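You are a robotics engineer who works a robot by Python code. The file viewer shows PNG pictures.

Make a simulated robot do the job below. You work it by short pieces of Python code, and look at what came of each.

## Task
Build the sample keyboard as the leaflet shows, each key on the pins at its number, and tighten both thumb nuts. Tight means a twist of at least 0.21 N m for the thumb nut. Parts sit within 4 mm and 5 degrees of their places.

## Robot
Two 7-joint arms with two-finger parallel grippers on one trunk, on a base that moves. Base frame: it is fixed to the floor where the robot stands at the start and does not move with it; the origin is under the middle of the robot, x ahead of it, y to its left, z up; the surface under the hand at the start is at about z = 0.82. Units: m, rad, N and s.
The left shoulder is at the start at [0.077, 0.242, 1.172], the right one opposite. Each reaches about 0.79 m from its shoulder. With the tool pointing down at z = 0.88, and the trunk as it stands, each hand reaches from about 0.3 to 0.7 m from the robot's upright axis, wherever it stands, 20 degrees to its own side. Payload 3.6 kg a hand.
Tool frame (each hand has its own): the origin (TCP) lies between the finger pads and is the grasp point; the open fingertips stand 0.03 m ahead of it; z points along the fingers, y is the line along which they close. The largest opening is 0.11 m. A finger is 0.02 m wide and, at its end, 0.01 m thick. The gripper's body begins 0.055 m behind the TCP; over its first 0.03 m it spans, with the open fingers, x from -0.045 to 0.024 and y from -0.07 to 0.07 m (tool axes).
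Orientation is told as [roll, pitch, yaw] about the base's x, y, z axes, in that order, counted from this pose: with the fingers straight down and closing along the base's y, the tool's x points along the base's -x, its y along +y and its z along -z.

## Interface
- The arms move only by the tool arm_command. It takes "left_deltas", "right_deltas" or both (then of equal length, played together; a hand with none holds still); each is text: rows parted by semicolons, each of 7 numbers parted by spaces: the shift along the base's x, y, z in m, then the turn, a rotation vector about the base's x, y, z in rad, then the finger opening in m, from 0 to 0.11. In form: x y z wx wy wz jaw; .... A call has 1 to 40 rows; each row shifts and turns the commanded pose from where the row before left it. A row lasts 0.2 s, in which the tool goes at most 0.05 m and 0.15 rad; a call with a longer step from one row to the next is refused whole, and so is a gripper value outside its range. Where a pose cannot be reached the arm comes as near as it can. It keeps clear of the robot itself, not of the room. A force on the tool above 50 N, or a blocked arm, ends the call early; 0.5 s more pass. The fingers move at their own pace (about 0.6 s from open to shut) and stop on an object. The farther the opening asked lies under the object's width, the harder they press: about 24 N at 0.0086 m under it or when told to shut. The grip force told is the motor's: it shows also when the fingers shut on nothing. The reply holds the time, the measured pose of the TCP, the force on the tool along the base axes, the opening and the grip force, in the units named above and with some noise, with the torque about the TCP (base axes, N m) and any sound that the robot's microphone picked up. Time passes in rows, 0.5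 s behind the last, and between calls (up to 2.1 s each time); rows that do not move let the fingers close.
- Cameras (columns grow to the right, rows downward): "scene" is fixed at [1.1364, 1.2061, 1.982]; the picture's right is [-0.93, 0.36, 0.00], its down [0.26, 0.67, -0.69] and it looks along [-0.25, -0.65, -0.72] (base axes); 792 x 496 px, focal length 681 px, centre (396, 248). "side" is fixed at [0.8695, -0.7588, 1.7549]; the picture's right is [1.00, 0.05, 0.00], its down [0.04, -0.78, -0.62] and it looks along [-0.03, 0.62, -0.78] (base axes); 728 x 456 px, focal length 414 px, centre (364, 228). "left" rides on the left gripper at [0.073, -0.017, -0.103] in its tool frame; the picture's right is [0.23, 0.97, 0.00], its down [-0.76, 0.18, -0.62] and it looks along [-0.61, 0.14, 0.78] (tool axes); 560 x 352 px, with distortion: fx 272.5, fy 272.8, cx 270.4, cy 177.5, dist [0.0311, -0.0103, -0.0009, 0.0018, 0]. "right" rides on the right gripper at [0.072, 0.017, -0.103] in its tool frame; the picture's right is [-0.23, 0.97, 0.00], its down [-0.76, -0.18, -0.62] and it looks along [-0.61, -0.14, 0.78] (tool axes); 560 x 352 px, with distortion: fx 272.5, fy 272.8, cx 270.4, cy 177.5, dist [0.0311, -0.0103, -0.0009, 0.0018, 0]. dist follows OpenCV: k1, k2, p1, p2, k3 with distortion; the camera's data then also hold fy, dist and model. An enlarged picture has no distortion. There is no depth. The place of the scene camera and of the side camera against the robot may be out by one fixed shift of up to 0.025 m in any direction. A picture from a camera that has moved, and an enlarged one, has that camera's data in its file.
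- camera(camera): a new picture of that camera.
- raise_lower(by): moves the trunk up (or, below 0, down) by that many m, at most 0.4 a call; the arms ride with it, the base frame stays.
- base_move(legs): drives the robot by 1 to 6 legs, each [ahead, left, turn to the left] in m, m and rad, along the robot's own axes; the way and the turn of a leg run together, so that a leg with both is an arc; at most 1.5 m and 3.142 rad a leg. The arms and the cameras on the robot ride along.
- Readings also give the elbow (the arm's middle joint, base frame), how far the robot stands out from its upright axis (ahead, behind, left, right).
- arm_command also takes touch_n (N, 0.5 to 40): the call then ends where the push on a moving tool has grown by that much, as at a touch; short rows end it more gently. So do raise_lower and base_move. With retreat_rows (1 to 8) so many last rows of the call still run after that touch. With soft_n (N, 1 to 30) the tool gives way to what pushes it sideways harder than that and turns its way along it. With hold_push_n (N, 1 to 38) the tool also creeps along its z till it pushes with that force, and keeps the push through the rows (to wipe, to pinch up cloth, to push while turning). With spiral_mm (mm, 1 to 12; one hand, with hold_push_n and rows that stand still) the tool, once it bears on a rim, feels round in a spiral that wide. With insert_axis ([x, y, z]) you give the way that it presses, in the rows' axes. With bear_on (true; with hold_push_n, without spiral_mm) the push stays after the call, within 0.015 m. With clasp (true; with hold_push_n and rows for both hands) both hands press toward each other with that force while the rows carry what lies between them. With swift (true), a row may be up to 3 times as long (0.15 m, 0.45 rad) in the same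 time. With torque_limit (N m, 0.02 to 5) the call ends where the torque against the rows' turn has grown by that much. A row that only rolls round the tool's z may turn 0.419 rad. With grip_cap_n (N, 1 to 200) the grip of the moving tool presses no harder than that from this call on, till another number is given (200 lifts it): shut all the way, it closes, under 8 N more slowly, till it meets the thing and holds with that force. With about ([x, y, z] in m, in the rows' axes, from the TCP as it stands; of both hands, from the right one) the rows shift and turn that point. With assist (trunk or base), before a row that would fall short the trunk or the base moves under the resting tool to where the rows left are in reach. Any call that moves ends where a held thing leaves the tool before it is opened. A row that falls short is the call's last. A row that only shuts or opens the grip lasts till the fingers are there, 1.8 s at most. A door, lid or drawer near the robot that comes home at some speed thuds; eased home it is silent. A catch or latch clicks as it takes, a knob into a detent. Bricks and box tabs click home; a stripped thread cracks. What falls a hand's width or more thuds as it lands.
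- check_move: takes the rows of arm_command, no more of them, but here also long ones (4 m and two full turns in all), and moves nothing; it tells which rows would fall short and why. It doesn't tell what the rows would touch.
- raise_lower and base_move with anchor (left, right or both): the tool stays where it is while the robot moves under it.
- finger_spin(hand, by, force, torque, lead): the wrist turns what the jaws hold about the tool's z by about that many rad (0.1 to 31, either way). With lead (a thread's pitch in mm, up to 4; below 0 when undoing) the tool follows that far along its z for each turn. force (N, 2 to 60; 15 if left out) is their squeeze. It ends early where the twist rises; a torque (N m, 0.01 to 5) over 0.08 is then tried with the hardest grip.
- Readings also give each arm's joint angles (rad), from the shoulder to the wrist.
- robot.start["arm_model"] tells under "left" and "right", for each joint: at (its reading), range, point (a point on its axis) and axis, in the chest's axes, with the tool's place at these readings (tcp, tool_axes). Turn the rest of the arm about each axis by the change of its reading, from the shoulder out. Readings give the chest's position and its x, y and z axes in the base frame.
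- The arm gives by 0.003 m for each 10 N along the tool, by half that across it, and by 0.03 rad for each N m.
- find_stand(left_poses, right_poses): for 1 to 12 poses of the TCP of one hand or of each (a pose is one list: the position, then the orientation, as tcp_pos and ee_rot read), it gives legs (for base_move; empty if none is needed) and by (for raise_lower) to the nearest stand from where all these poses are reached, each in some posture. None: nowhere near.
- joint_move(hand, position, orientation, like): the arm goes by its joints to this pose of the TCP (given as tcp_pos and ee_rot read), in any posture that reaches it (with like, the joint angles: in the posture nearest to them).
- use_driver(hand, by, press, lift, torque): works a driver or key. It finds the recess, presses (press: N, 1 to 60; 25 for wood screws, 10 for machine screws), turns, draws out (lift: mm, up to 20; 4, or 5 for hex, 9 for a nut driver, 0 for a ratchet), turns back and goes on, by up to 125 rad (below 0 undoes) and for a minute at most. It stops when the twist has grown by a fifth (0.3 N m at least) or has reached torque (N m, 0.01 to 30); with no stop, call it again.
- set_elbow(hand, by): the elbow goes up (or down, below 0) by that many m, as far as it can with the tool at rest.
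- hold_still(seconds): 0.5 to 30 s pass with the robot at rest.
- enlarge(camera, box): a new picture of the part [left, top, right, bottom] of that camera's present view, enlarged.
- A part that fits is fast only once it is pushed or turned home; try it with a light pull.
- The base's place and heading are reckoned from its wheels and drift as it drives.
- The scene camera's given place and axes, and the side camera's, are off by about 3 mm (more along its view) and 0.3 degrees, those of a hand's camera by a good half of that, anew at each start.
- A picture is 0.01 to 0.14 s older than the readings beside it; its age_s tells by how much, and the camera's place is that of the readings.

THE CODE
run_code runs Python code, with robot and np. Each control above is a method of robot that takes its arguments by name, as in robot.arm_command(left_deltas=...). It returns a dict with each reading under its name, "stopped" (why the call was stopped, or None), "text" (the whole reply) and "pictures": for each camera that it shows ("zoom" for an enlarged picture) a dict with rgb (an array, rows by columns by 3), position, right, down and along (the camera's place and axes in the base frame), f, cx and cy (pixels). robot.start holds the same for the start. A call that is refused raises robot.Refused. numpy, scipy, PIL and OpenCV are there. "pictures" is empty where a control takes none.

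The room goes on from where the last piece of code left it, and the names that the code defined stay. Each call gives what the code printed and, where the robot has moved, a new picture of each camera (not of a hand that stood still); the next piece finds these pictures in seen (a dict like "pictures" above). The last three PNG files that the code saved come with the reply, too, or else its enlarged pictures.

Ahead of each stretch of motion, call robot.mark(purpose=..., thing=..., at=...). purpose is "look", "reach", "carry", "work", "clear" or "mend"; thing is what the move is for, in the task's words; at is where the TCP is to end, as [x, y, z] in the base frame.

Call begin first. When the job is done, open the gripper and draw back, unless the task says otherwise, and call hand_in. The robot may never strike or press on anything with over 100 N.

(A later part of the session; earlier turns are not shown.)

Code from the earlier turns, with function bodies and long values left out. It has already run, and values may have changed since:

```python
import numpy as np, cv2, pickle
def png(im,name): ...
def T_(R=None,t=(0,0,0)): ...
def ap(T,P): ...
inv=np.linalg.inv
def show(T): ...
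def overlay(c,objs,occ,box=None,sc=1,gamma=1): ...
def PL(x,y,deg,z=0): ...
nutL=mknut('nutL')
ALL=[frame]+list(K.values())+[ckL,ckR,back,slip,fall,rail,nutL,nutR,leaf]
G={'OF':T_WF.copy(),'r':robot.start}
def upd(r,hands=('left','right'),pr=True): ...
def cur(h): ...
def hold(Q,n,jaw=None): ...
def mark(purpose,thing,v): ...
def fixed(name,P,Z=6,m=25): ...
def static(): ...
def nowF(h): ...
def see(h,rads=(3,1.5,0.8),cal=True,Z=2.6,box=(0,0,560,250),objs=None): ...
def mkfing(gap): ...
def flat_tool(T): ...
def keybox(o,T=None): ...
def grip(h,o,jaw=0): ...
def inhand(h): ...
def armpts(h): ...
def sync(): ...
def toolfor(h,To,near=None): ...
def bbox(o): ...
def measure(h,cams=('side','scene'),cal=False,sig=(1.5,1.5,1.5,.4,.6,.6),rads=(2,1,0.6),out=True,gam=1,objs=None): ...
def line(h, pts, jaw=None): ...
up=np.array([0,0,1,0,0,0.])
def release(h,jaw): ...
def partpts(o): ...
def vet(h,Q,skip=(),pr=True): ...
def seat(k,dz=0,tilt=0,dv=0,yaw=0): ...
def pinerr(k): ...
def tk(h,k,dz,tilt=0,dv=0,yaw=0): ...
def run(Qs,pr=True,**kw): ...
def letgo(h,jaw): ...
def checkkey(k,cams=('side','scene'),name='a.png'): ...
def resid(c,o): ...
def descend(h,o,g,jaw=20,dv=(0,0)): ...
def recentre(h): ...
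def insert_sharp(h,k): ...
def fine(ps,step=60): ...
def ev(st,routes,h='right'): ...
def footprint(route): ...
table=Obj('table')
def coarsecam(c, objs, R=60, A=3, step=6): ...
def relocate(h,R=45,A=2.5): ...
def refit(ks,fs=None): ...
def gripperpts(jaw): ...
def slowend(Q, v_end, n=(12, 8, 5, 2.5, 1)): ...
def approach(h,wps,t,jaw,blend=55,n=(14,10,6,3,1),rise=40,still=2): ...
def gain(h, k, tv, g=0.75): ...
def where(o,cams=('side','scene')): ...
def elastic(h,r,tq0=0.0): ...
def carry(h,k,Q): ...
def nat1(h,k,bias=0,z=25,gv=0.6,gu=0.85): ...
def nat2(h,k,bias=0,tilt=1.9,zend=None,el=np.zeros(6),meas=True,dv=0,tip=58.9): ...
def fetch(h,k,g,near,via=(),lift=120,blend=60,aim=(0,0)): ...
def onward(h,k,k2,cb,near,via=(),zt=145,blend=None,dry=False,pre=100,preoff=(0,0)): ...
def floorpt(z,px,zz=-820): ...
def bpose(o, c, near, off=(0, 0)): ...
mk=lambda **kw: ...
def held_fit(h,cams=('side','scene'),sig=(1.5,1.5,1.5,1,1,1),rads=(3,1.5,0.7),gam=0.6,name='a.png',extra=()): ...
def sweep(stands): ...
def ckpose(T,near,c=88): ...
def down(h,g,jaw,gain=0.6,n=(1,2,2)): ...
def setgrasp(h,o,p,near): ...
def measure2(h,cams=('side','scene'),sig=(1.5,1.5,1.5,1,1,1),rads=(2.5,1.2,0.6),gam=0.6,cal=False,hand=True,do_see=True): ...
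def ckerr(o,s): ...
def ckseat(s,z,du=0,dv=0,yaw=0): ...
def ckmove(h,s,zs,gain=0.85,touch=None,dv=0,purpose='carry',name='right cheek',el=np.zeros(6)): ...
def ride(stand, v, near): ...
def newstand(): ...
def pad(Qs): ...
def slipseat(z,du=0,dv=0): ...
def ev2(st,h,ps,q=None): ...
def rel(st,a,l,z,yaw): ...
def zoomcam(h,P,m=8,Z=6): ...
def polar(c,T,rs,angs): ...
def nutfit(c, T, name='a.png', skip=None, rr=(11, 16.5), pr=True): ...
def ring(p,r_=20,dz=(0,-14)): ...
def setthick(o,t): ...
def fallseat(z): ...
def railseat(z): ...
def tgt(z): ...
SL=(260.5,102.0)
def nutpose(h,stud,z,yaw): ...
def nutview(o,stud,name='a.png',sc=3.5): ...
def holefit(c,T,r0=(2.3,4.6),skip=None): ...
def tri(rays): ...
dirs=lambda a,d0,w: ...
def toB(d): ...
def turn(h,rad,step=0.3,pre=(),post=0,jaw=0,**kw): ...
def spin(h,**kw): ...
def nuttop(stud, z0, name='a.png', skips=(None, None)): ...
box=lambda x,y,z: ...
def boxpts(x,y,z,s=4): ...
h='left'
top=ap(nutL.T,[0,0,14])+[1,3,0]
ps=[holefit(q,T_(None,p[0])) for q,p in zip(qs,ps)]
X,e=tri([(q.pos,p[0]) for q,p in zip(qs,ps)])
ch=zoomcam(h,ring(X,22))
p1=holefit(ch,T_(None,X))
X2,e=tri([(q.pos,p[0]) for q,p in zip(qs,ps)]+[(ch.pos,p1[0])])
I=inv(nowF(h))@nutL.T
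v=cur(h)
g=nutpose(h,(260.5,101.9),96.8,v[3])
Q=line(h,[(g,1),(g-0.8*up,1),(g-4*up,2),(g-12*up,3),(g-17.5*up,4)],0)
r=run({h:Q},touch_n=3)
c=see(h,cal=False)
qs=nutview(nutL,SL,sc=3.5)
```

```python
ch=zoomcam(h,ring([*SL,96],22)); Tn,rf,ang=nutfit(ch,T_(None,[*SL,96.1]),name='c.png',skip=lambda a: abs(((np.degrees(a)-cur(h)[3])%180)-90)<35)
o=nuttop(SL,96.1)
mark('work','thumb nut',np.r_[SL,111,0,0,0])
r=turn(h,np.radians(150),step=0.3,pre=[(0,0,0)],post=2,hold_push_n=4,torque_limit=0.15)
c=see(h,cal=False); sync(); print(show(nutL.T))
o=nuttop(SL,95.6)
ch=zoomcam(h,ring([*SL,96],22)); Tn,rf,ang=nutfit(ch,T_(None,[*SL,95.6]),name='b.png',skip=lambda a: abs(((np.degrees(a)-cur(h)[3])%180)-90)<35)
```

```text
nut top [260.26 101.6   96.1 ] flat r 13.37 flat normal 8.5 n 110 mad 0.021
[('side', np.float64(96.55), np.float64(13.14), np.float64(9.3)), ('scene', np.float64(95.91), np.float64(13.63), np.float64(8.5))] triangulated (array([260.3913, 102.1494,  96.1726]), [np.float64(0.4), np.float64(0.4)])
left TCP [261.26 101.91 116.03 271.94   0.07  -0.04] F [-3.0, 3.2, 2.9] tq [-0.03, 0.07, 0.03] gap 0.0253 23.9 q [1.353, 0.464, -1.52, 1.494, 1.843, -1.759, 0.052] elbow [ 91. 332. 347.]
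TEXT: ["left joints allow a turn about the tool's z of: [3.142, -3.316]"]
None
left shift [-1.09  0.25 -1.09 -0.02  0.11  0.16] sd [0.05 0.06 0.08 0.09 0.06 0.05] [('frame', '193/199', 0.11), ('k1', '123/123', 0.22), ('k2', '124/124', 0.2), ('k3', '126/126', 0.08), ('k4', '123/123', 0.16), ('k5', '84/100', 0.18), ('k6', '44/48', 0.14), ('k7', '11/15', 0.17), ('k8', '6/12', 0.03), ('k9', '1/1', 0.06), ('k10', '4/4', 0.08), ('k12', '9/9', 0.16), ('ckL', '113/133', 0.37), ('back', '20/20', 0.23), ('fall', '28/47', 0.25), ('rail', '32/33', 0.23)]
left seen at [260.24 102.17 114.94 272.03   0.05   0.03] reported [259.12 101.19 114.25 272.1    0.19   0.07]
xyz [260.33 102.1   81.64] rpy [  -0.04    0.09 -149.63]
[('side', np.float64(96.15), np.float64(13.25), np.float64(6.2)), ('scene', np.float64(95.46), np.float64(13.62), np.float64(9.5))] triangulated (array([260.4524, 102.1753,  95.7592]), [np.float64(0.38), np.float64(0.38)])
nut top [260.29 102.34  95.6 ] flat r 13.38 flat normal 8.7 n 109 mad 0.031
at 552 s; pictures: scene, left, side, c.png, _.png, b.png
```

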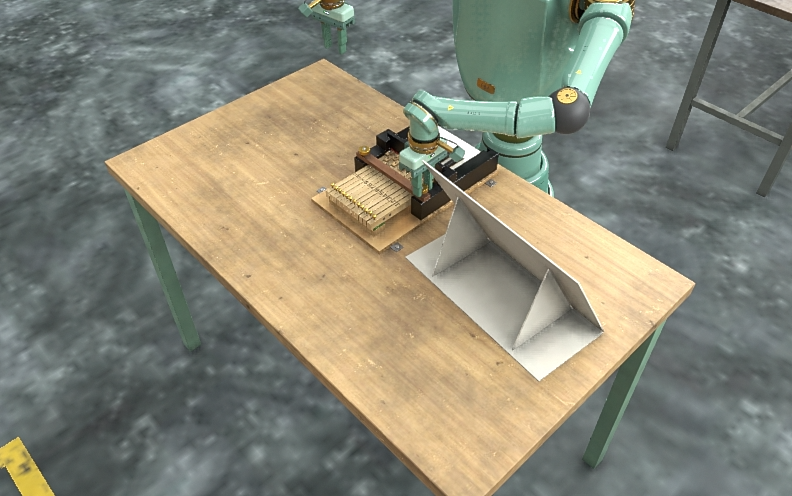

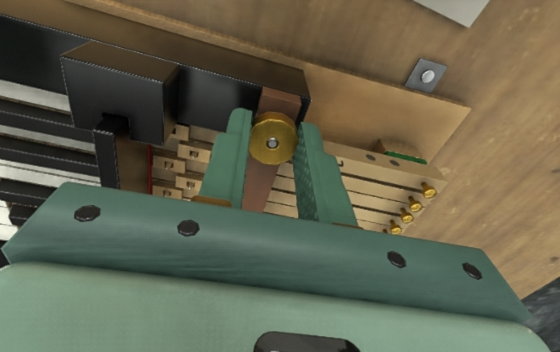

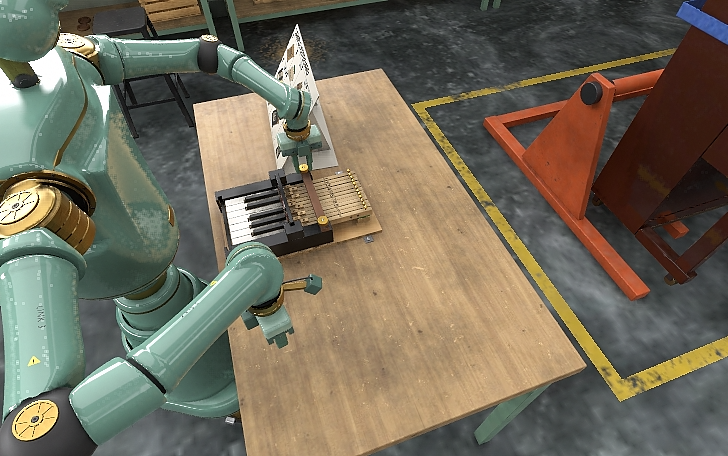

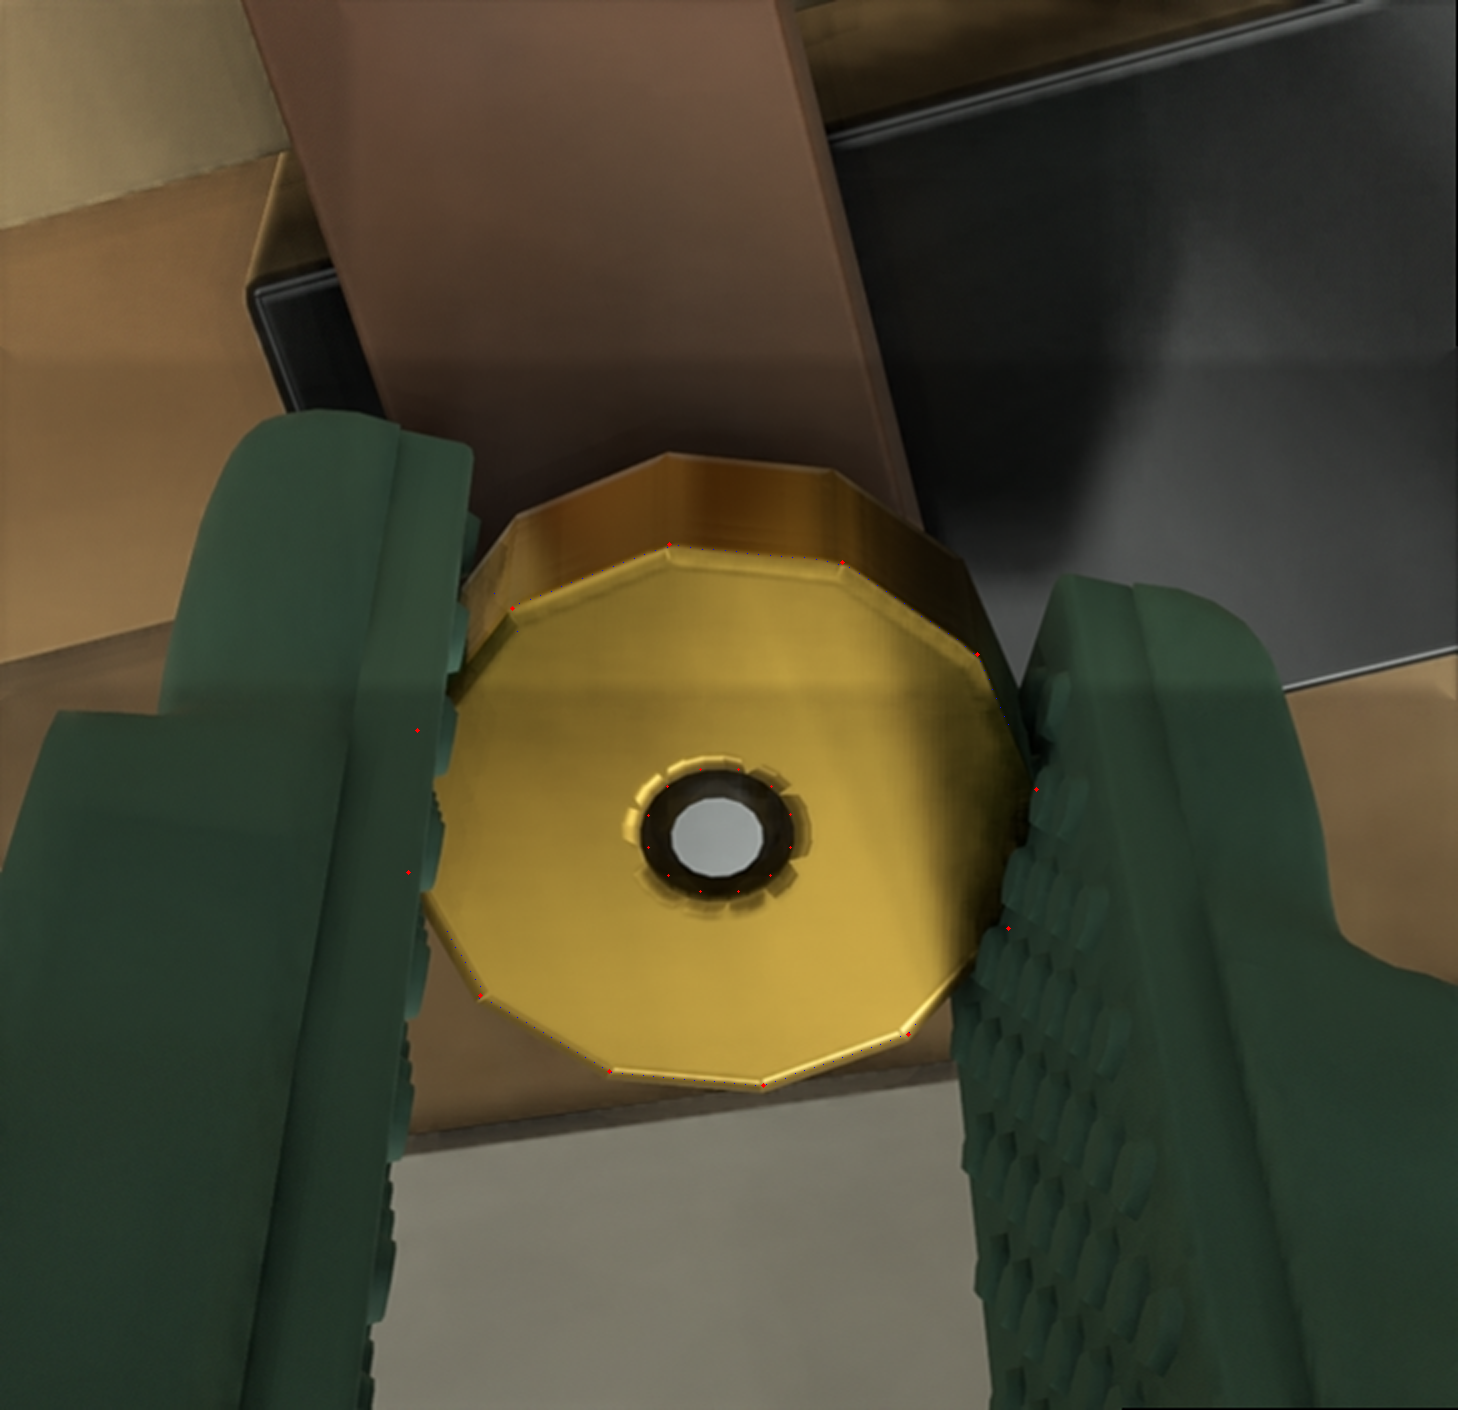

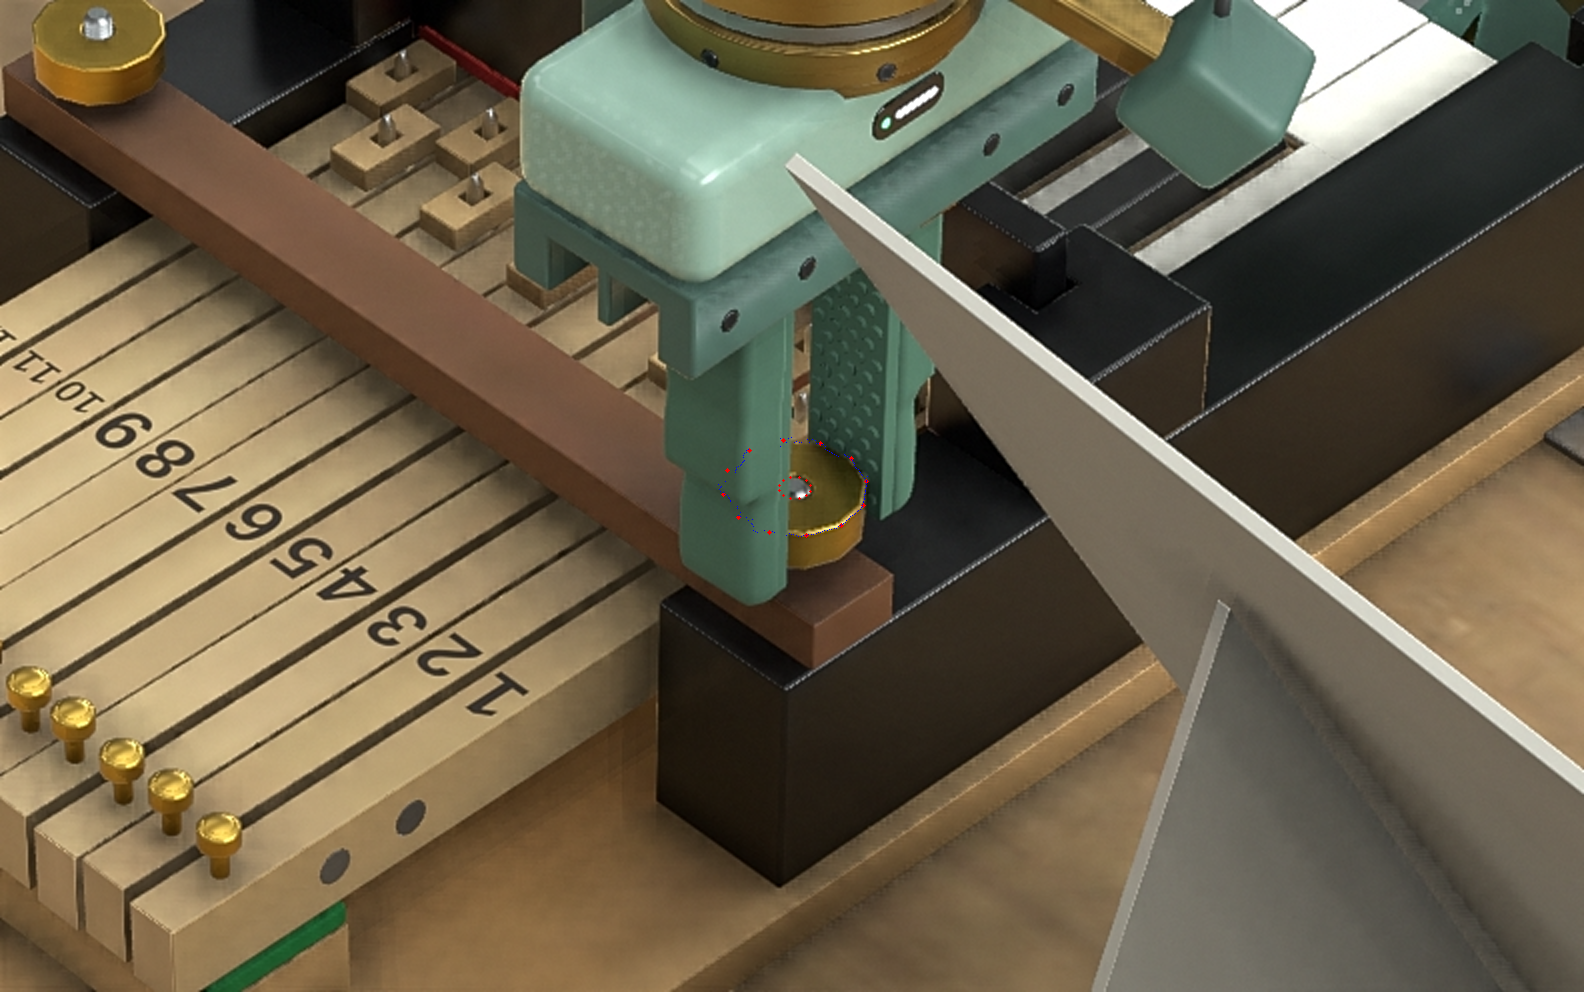

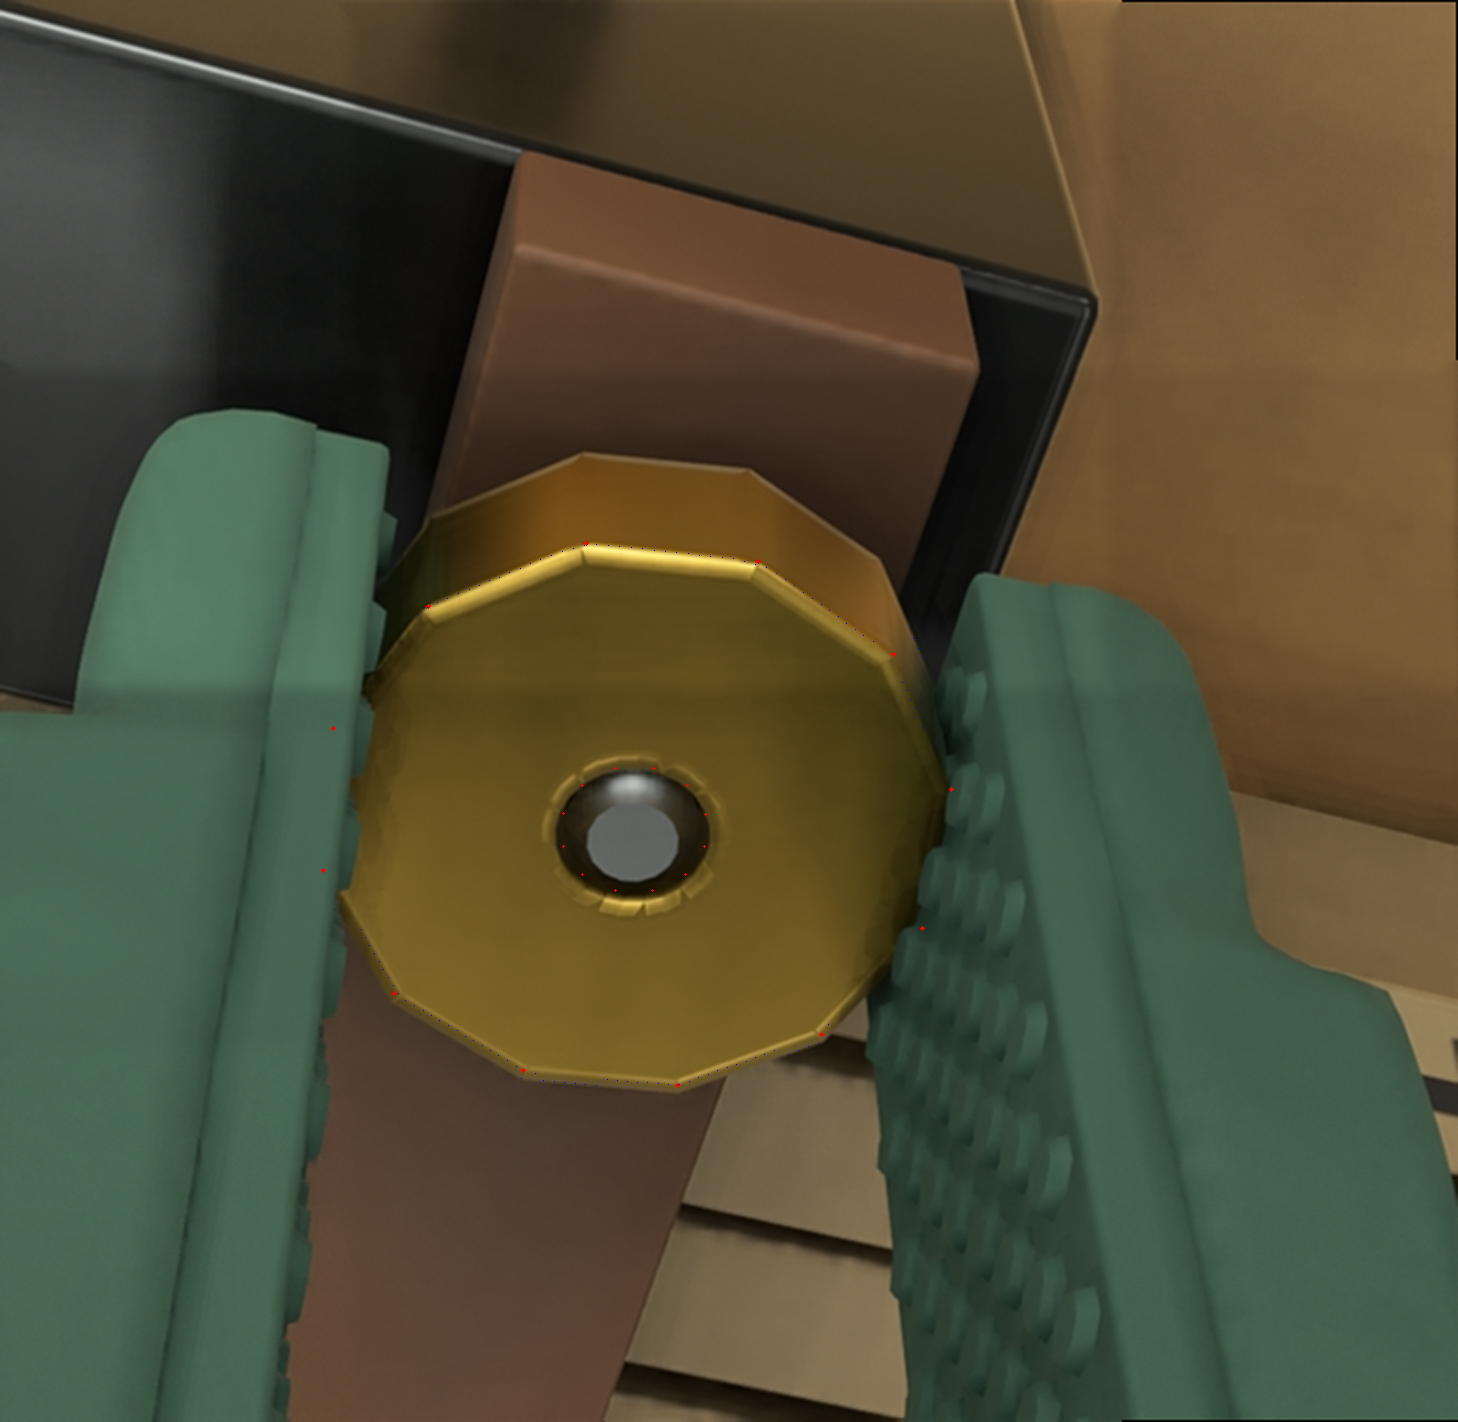

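```python
G['yaw']['left']=-88; G['held'].pop('left',None); nutL.T=PL(*SL,8.6,81.7)
def send(h,rows,**kw):
    r=robot.arm_command(**{h+'_deltas':'; '.join(' '.join('%.6f'%x for x in q) for q in rows)},**kw)
    G['jaw'][h]=rows[-1][6]*1000; upd(r,(h,),True); return r
def strokes(h,n,deg=150,dz=0.3,fwd=None,**kw):
    z=toB(nowF(h)[:3,2]); a=np.radians(deg); m=7; o=0.035; Z=np.zeros(3); rows=[]
    for i in range(n):
        rows+=[np.r_[Z,Z,o]]+[np.r_[Z,-z*a/m,o]]*m+[np.r_[z*dz/1000,Z,o],np.r_[Z,Z,0]]
        rows+=[np.r_[Z,z*a/m,0]]*m+[np.r_[Z,Z,0]] if fwd is None else [np.r_[Z,z*s,0] for s in fwd]
    return send(h,rows,**kw)
r=strokes(h,2,torque_limit=0.2)
c=see(h,cal=False)
o=nuttop(SL,94.9)
```

```text
left TCP [259.63 103.78 113.11 -87.96  -0.04  -0.12] F [-2.1, 3.3, 0.5] tq [0.09, 0.13, 0.04] gap 0.0268 24.2 q [1.342, 0.464, -1.511, 1.497, 1.833, -1.763, 0.056] elbow [ 92. 330. 341.]
TEXT: ["left joints allow a turn about the tool's z of: [3.142, -3.316]"]
left shift [ 0.55 -1.93 -0.47  0.03 -0.02  0.02] sd [0.05 0.06 0.08 0.09 0.06 0.05] [('frame', '192/199', 0.1), ('k1', '120/120', 0.24), ('k2', '120/120', 0.19), ('k3', '121/122', 0.08), ('k4', '118/118', 0.17), ('k5', '87/88', 0.19), ('k6', '34/34', 0.09), ('k7', '10/16', 0.32), ('k8', '4/9', 0.07), ('k9', '2/2', 0.07), ('k10', '2/2', 0.28), ('k12', '7/7', 0.28), ('ckL', '106/129', 0.27), ('back', '20/20', 0.21), ('fall', '23/44', 0.27), ('rail', '28/29', 0.23)]
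left seen at [260.17 101.82 112.64 -87.95  -0.02  -0.14] reported [258.51 102.8  112.42 -87.9    0.1   -0.08]
[('side', np.float64(95.3), np.float64(13.2), np.float64(8.5)), ('scene', np.float64(94.61), np.float64(13.72), np.float64(10.5))] triangulated (array([260.5503, 102.1278,  94.9413]), [np.float64(0.38), np.float64(0.38)])
at 562 s; pictures: scene, side, _.png
```

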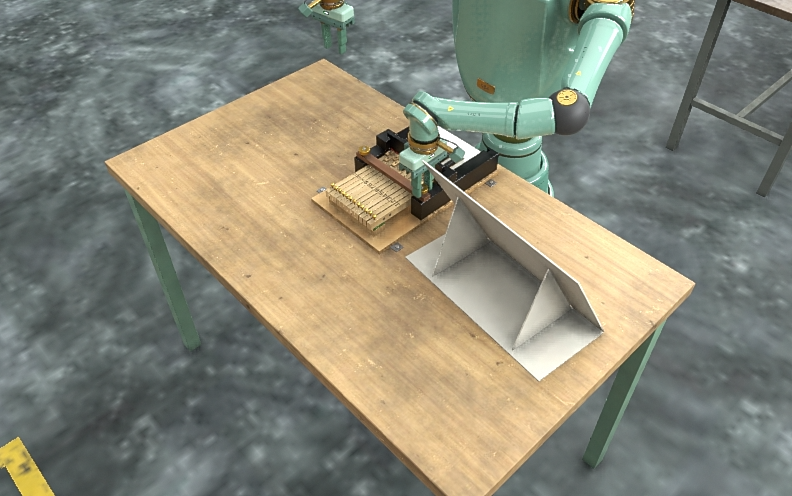

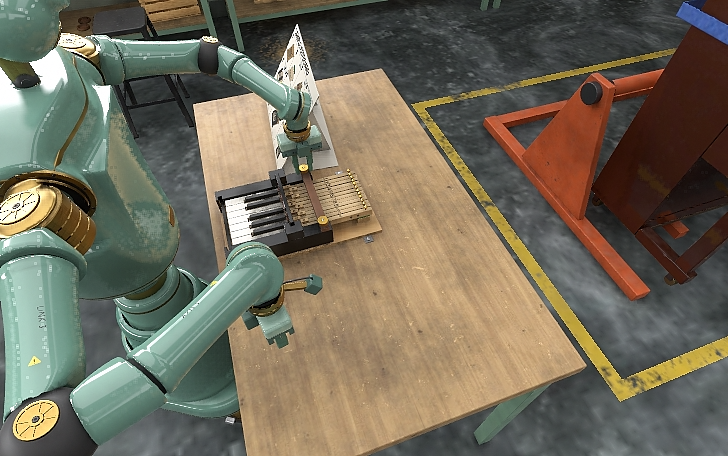

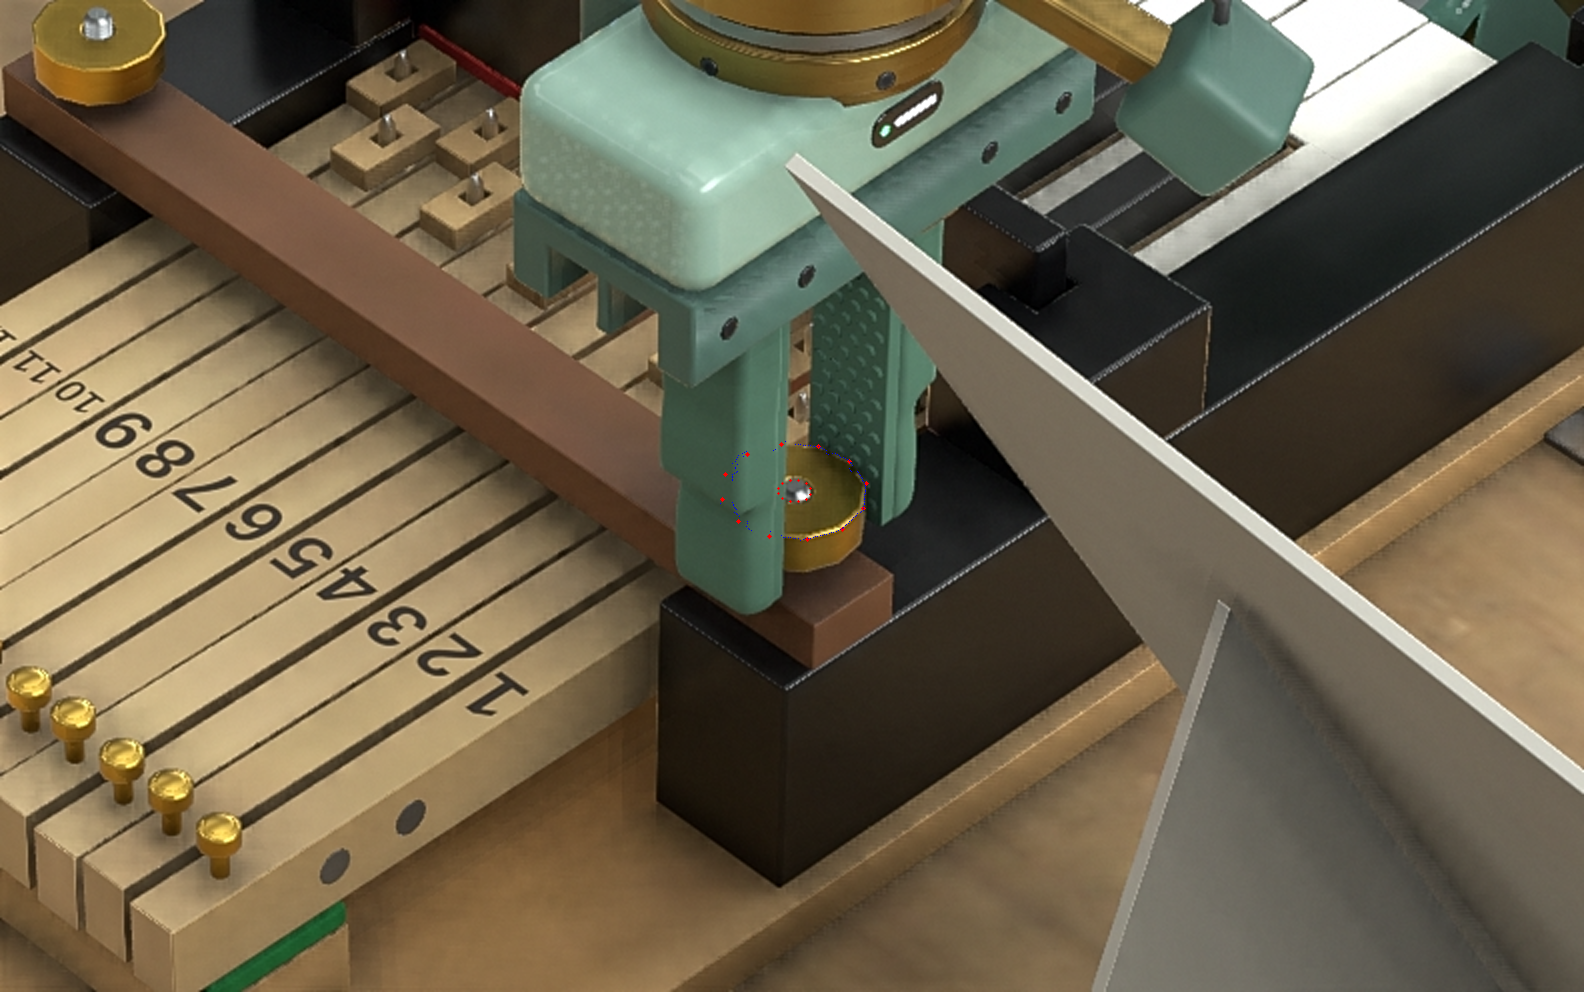

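```python
for i in range(3):
    r=strokes(h,2,dz=0.15,torque_limit=0.2)
    if r['stopped']: break
c=see(h,cal=False)
o=nuttop(SL,92.5)
ch=zoomcam(h,ring([*SL,93],22)); Tn,rf,ang=nutfit(ch,T_(None,[*SL,92.4]),name='b.png',skip=lambda a: abs(((np.degrees(a)-cur(h)[3])%180)-90)<35)
```

```text
left TCP [260.26 101.14 111.57 -88.32   0.04   0.14] F [-2.8, 2.2, 0.1] tq [0.11, 0.06, 0.02] gap 0.0268 24.1 q [1.337, 0.463, -1.508, 1.491, 1.833, -1.766, 0.045] elbow [ 91. 332. 338.]
TEXT: ["left joints allow a turn about the tool's z of: [3.142, -3.316]"]
left TCP [260.33 100.64 111.19 -88.15  -0.02  -0.28] F [-3.8, 2.9, 0.2] tq [-0.03, -0.03, 0.01] gap 0.0252 23.8 q [1.337, 0.464, -1.506, 1.499, 1.826, -1.765, 0.052] elbow [ 88. 332. 339.]
TEXT: ["left joints allow a turn about the tool's z of: [3.142, -3.316]"]
left TCP [259.99 100.54 110.78 -88.4    0.04   0.12] F [-1.7, 2.2, -0.4] tq [0.09, 0.02, 0.06] gap 0.0268 24.2 q [1.326, 0.463, -1.489, 1.492, 1.829, -1.782, 0.049] elbow [ 90. 334. 337.]
TEXT: ["left joints allow a turn about the tool's z of: [3.142, -2.967]"]
left shift [ 0.52  1.56  1.34 -0.03  0.09  0.3 ] sd [0.06 0.07 0.09 0.09 0.06 0.05] [('frame', '193/200', 0.25), ('k1', '120/120', 0.2), ('k2', '122/122', 0.22), ('k3', '122/123', 0.07), ('k4', '119/119', 0.16), ('k5', '76/76', 0.18), ('k6', '28/28', 0.1), ('k7', '8/16', 0.32), ('k8', '5/8', 0.37), ('k9', '1/1', 0.07), ('k10', '2/2', 0.41), ('k12', '7/7', 0.2), ('ckL', '113/128', 0.37), ('back', '20/20', 0.28), ('fall', '25/44', 0.26), ('rail', '29/29', 0.41)]
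left seen at [260.56 102.13 112.12 -88.23   0.02   0.17] reported [258.33 101.53 110.56 -88.35   0.16   0.17]
[('side', np.float64(92.82), np.float64(13.26), np.float64(-4.0)), ('scene', np.float64(92.19), np.float64(13.7), np.float64(-4.1))] triangulated (array([260.502 , 102.1117,  92.4814]), [np.float64(0.37), np.float64(0.37)])
nut top [260.54 102.29  92.4 ] flat r 13.39 flat normal -4.0 n 110 mad 0.050
at 589 s; pictures: scene, side, _.png, b.png
```

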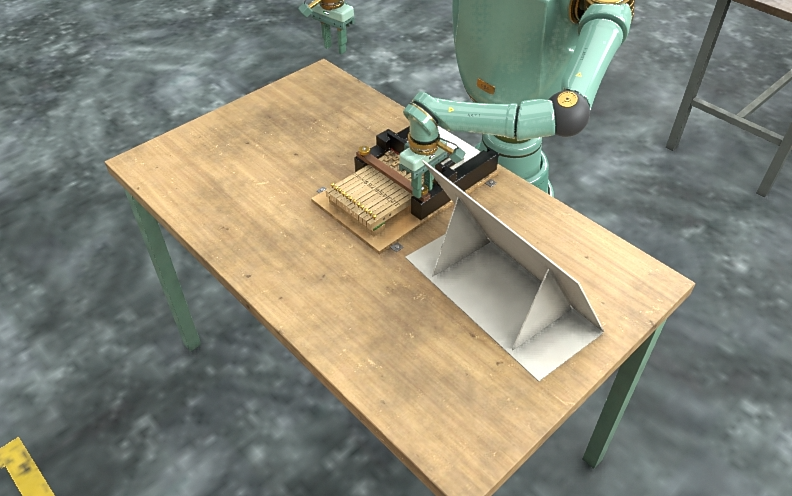

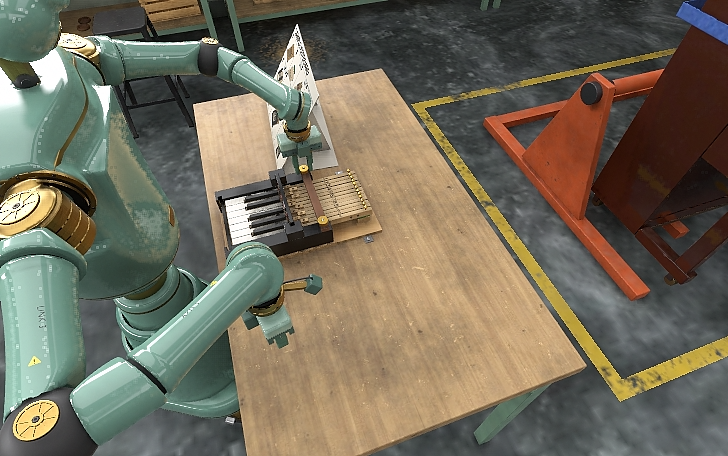

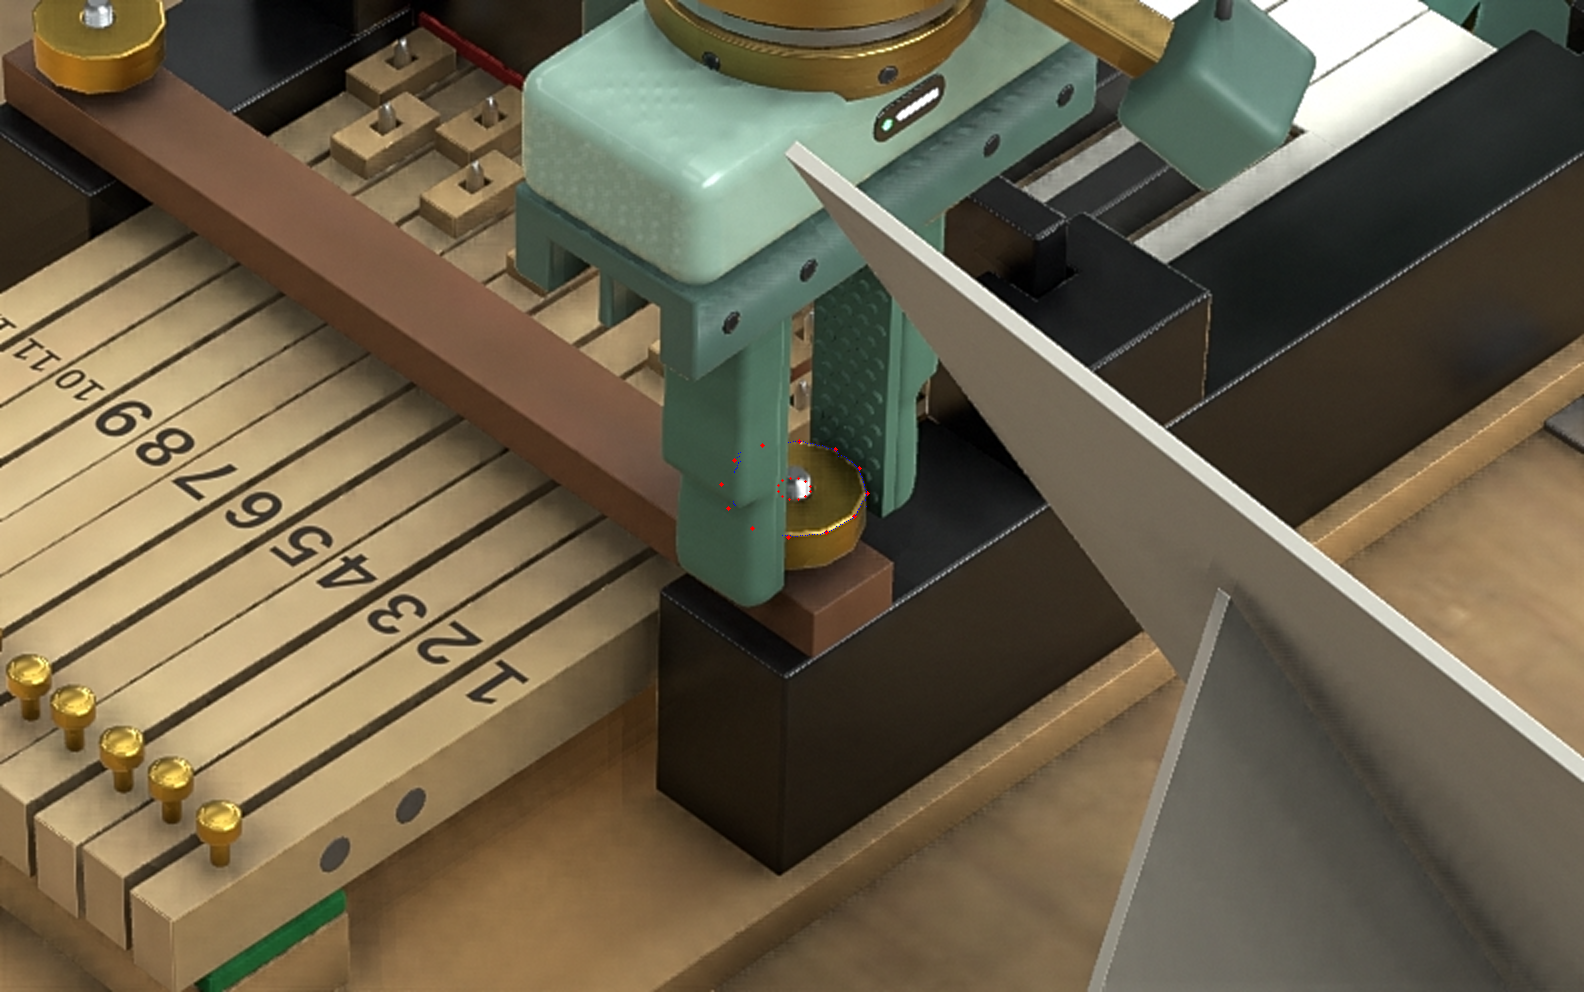

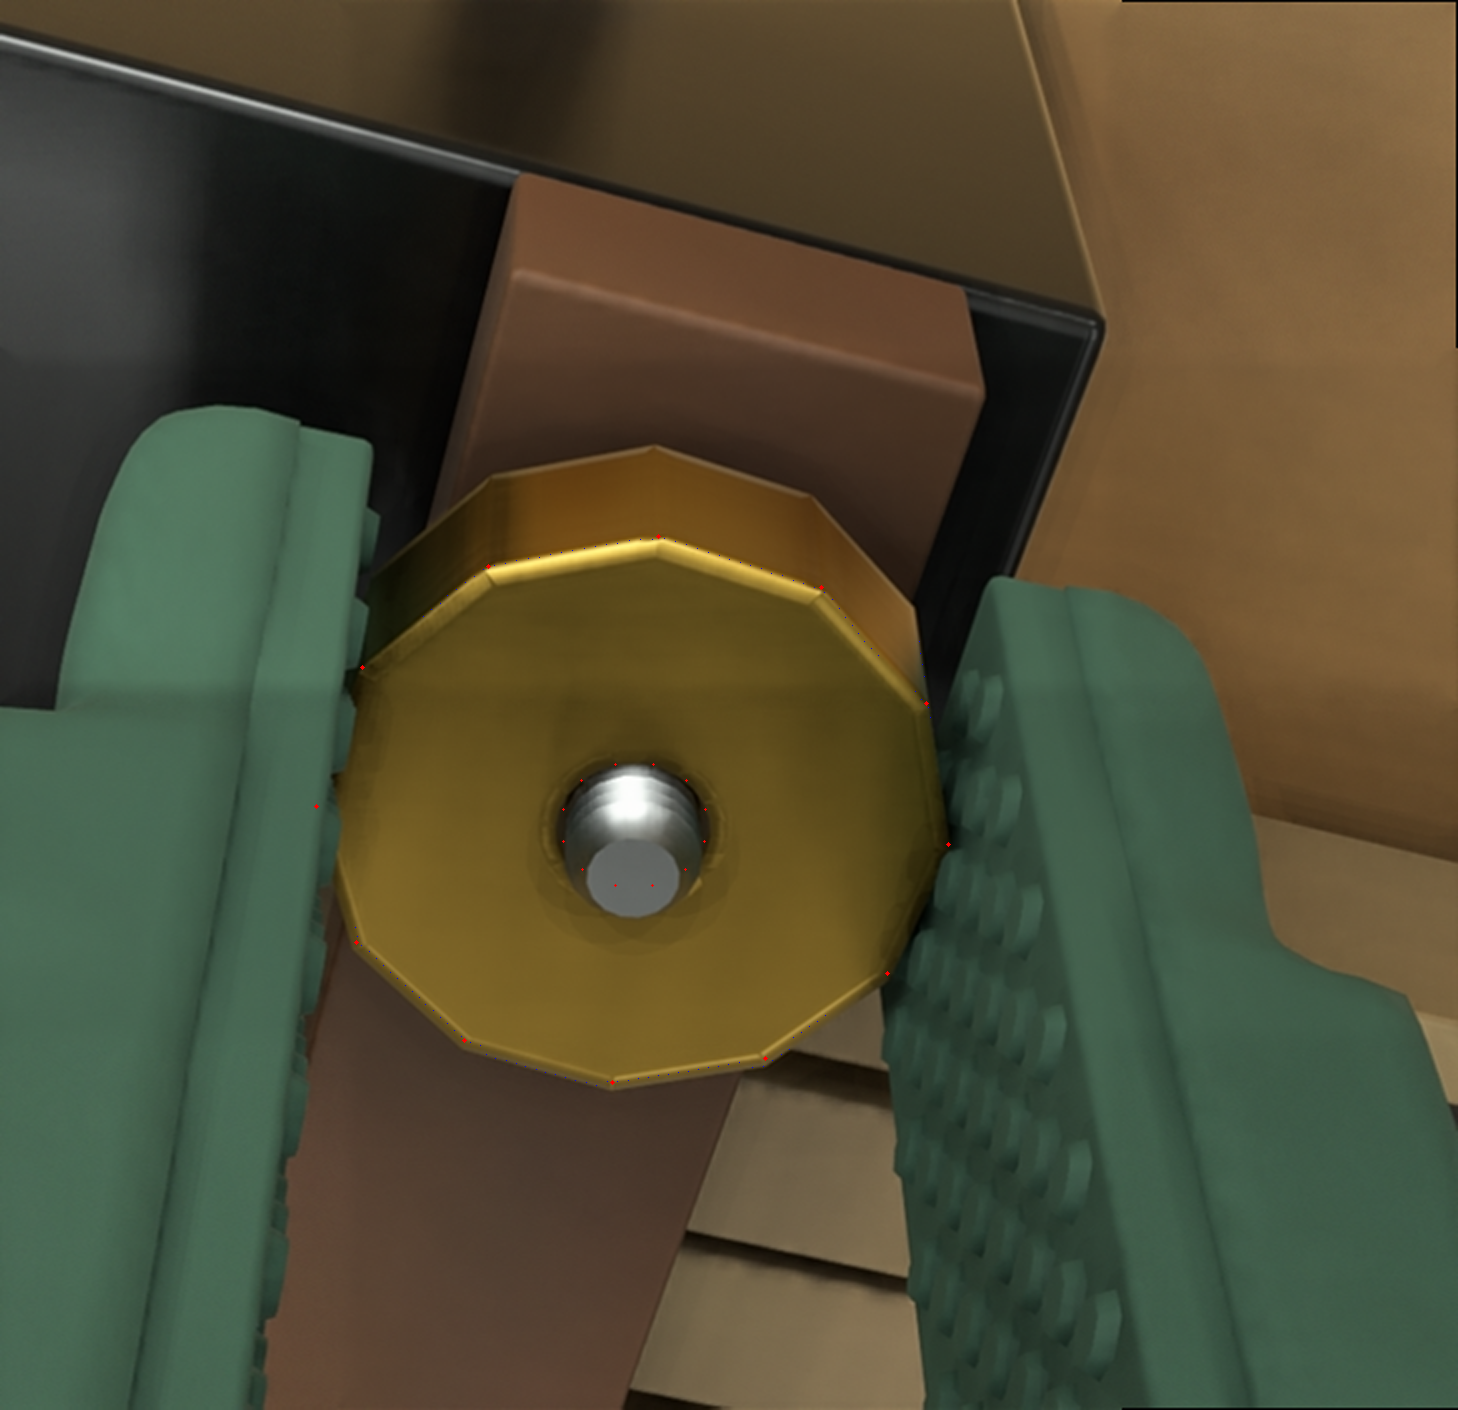

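```python
a=np.radians(150)
r=strokes(h,1,dz=0.1,fwd=[0.3]*4+[(a-1.2)/14]*14,torque_limit=0.3)
c=see(h,cal=False)
o=nuttop(SL,92.1)
ch=zoomcam(h,ring([*SL,93],22)); Tn,rf,ang=nutfit(ch,T_(None,[*SL,92.0]),name='b.png',skip=lambda a: abs(((np.degrees(a)-cur(h)[3])%180)-90)<35)
```

```text
left TCP [261.09 101.24 112.67 -88.18  -0.15   0.03] F [-0.1, 0.4, -0.2] tq [0.03, 0.01, -0.01] gap 0.0259 24.0 q [1.323, 0.461, -1.484, 1.496, 1.826, -1.784, 0.052] elbow [ 92. 337. 335.]
TEXT: ["left joints allow a turn about the tool's z of: [3.142, -2.967]"]
left shift [-0.77 -0.65 -0.96  0.01 -0.15 -0.16] sd [0.05 0.06 0.08 0.09 0.06 0.05] [('frame', '191/198', 0.1), ('k1', '123/123', 0.23), ('k2', '123/123', 0.17), ('k3', '124/124', 0.11), ('k4', '120/120', 0.17), ('k5', '91/93', 0.23), ('k6', '36/36', 0.09), ('k7', '11/16', 0.39), ('k8', '4/9', 0.08), ('k9', '1/1', 0.1), ('k10', '2/2', 0.15), ('k12', '6/6', 0.28), ('ckL', '107/131', 0.29), ('back', '20/20', 0.18), ('fall', '25/44', 0.25), ('rail', '28/29', 0.24)]
left seen at [260.21 100.59 111.71 -88.28  -0.14  -0.05] reported [258.86 100.64 111.11 -88.3   -0.01   0.04]
[('side', np.float64(92.65), np.float64(13.11), np.float64(-11.7)), ('scene', np.float64(91.88), np.float64(13.58), np.float64(-11.4))] triangulated (array([260.4807, 102.2502,  92.2151]), [np.float64(0.33), np.float64(0.33)])
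nut top [260.16 102.35  92.  ] flat r 13.40 flat normal -11.5 n 109 mad 0.037
at 596 s; pictures: scene, side, _.png, b.png
```

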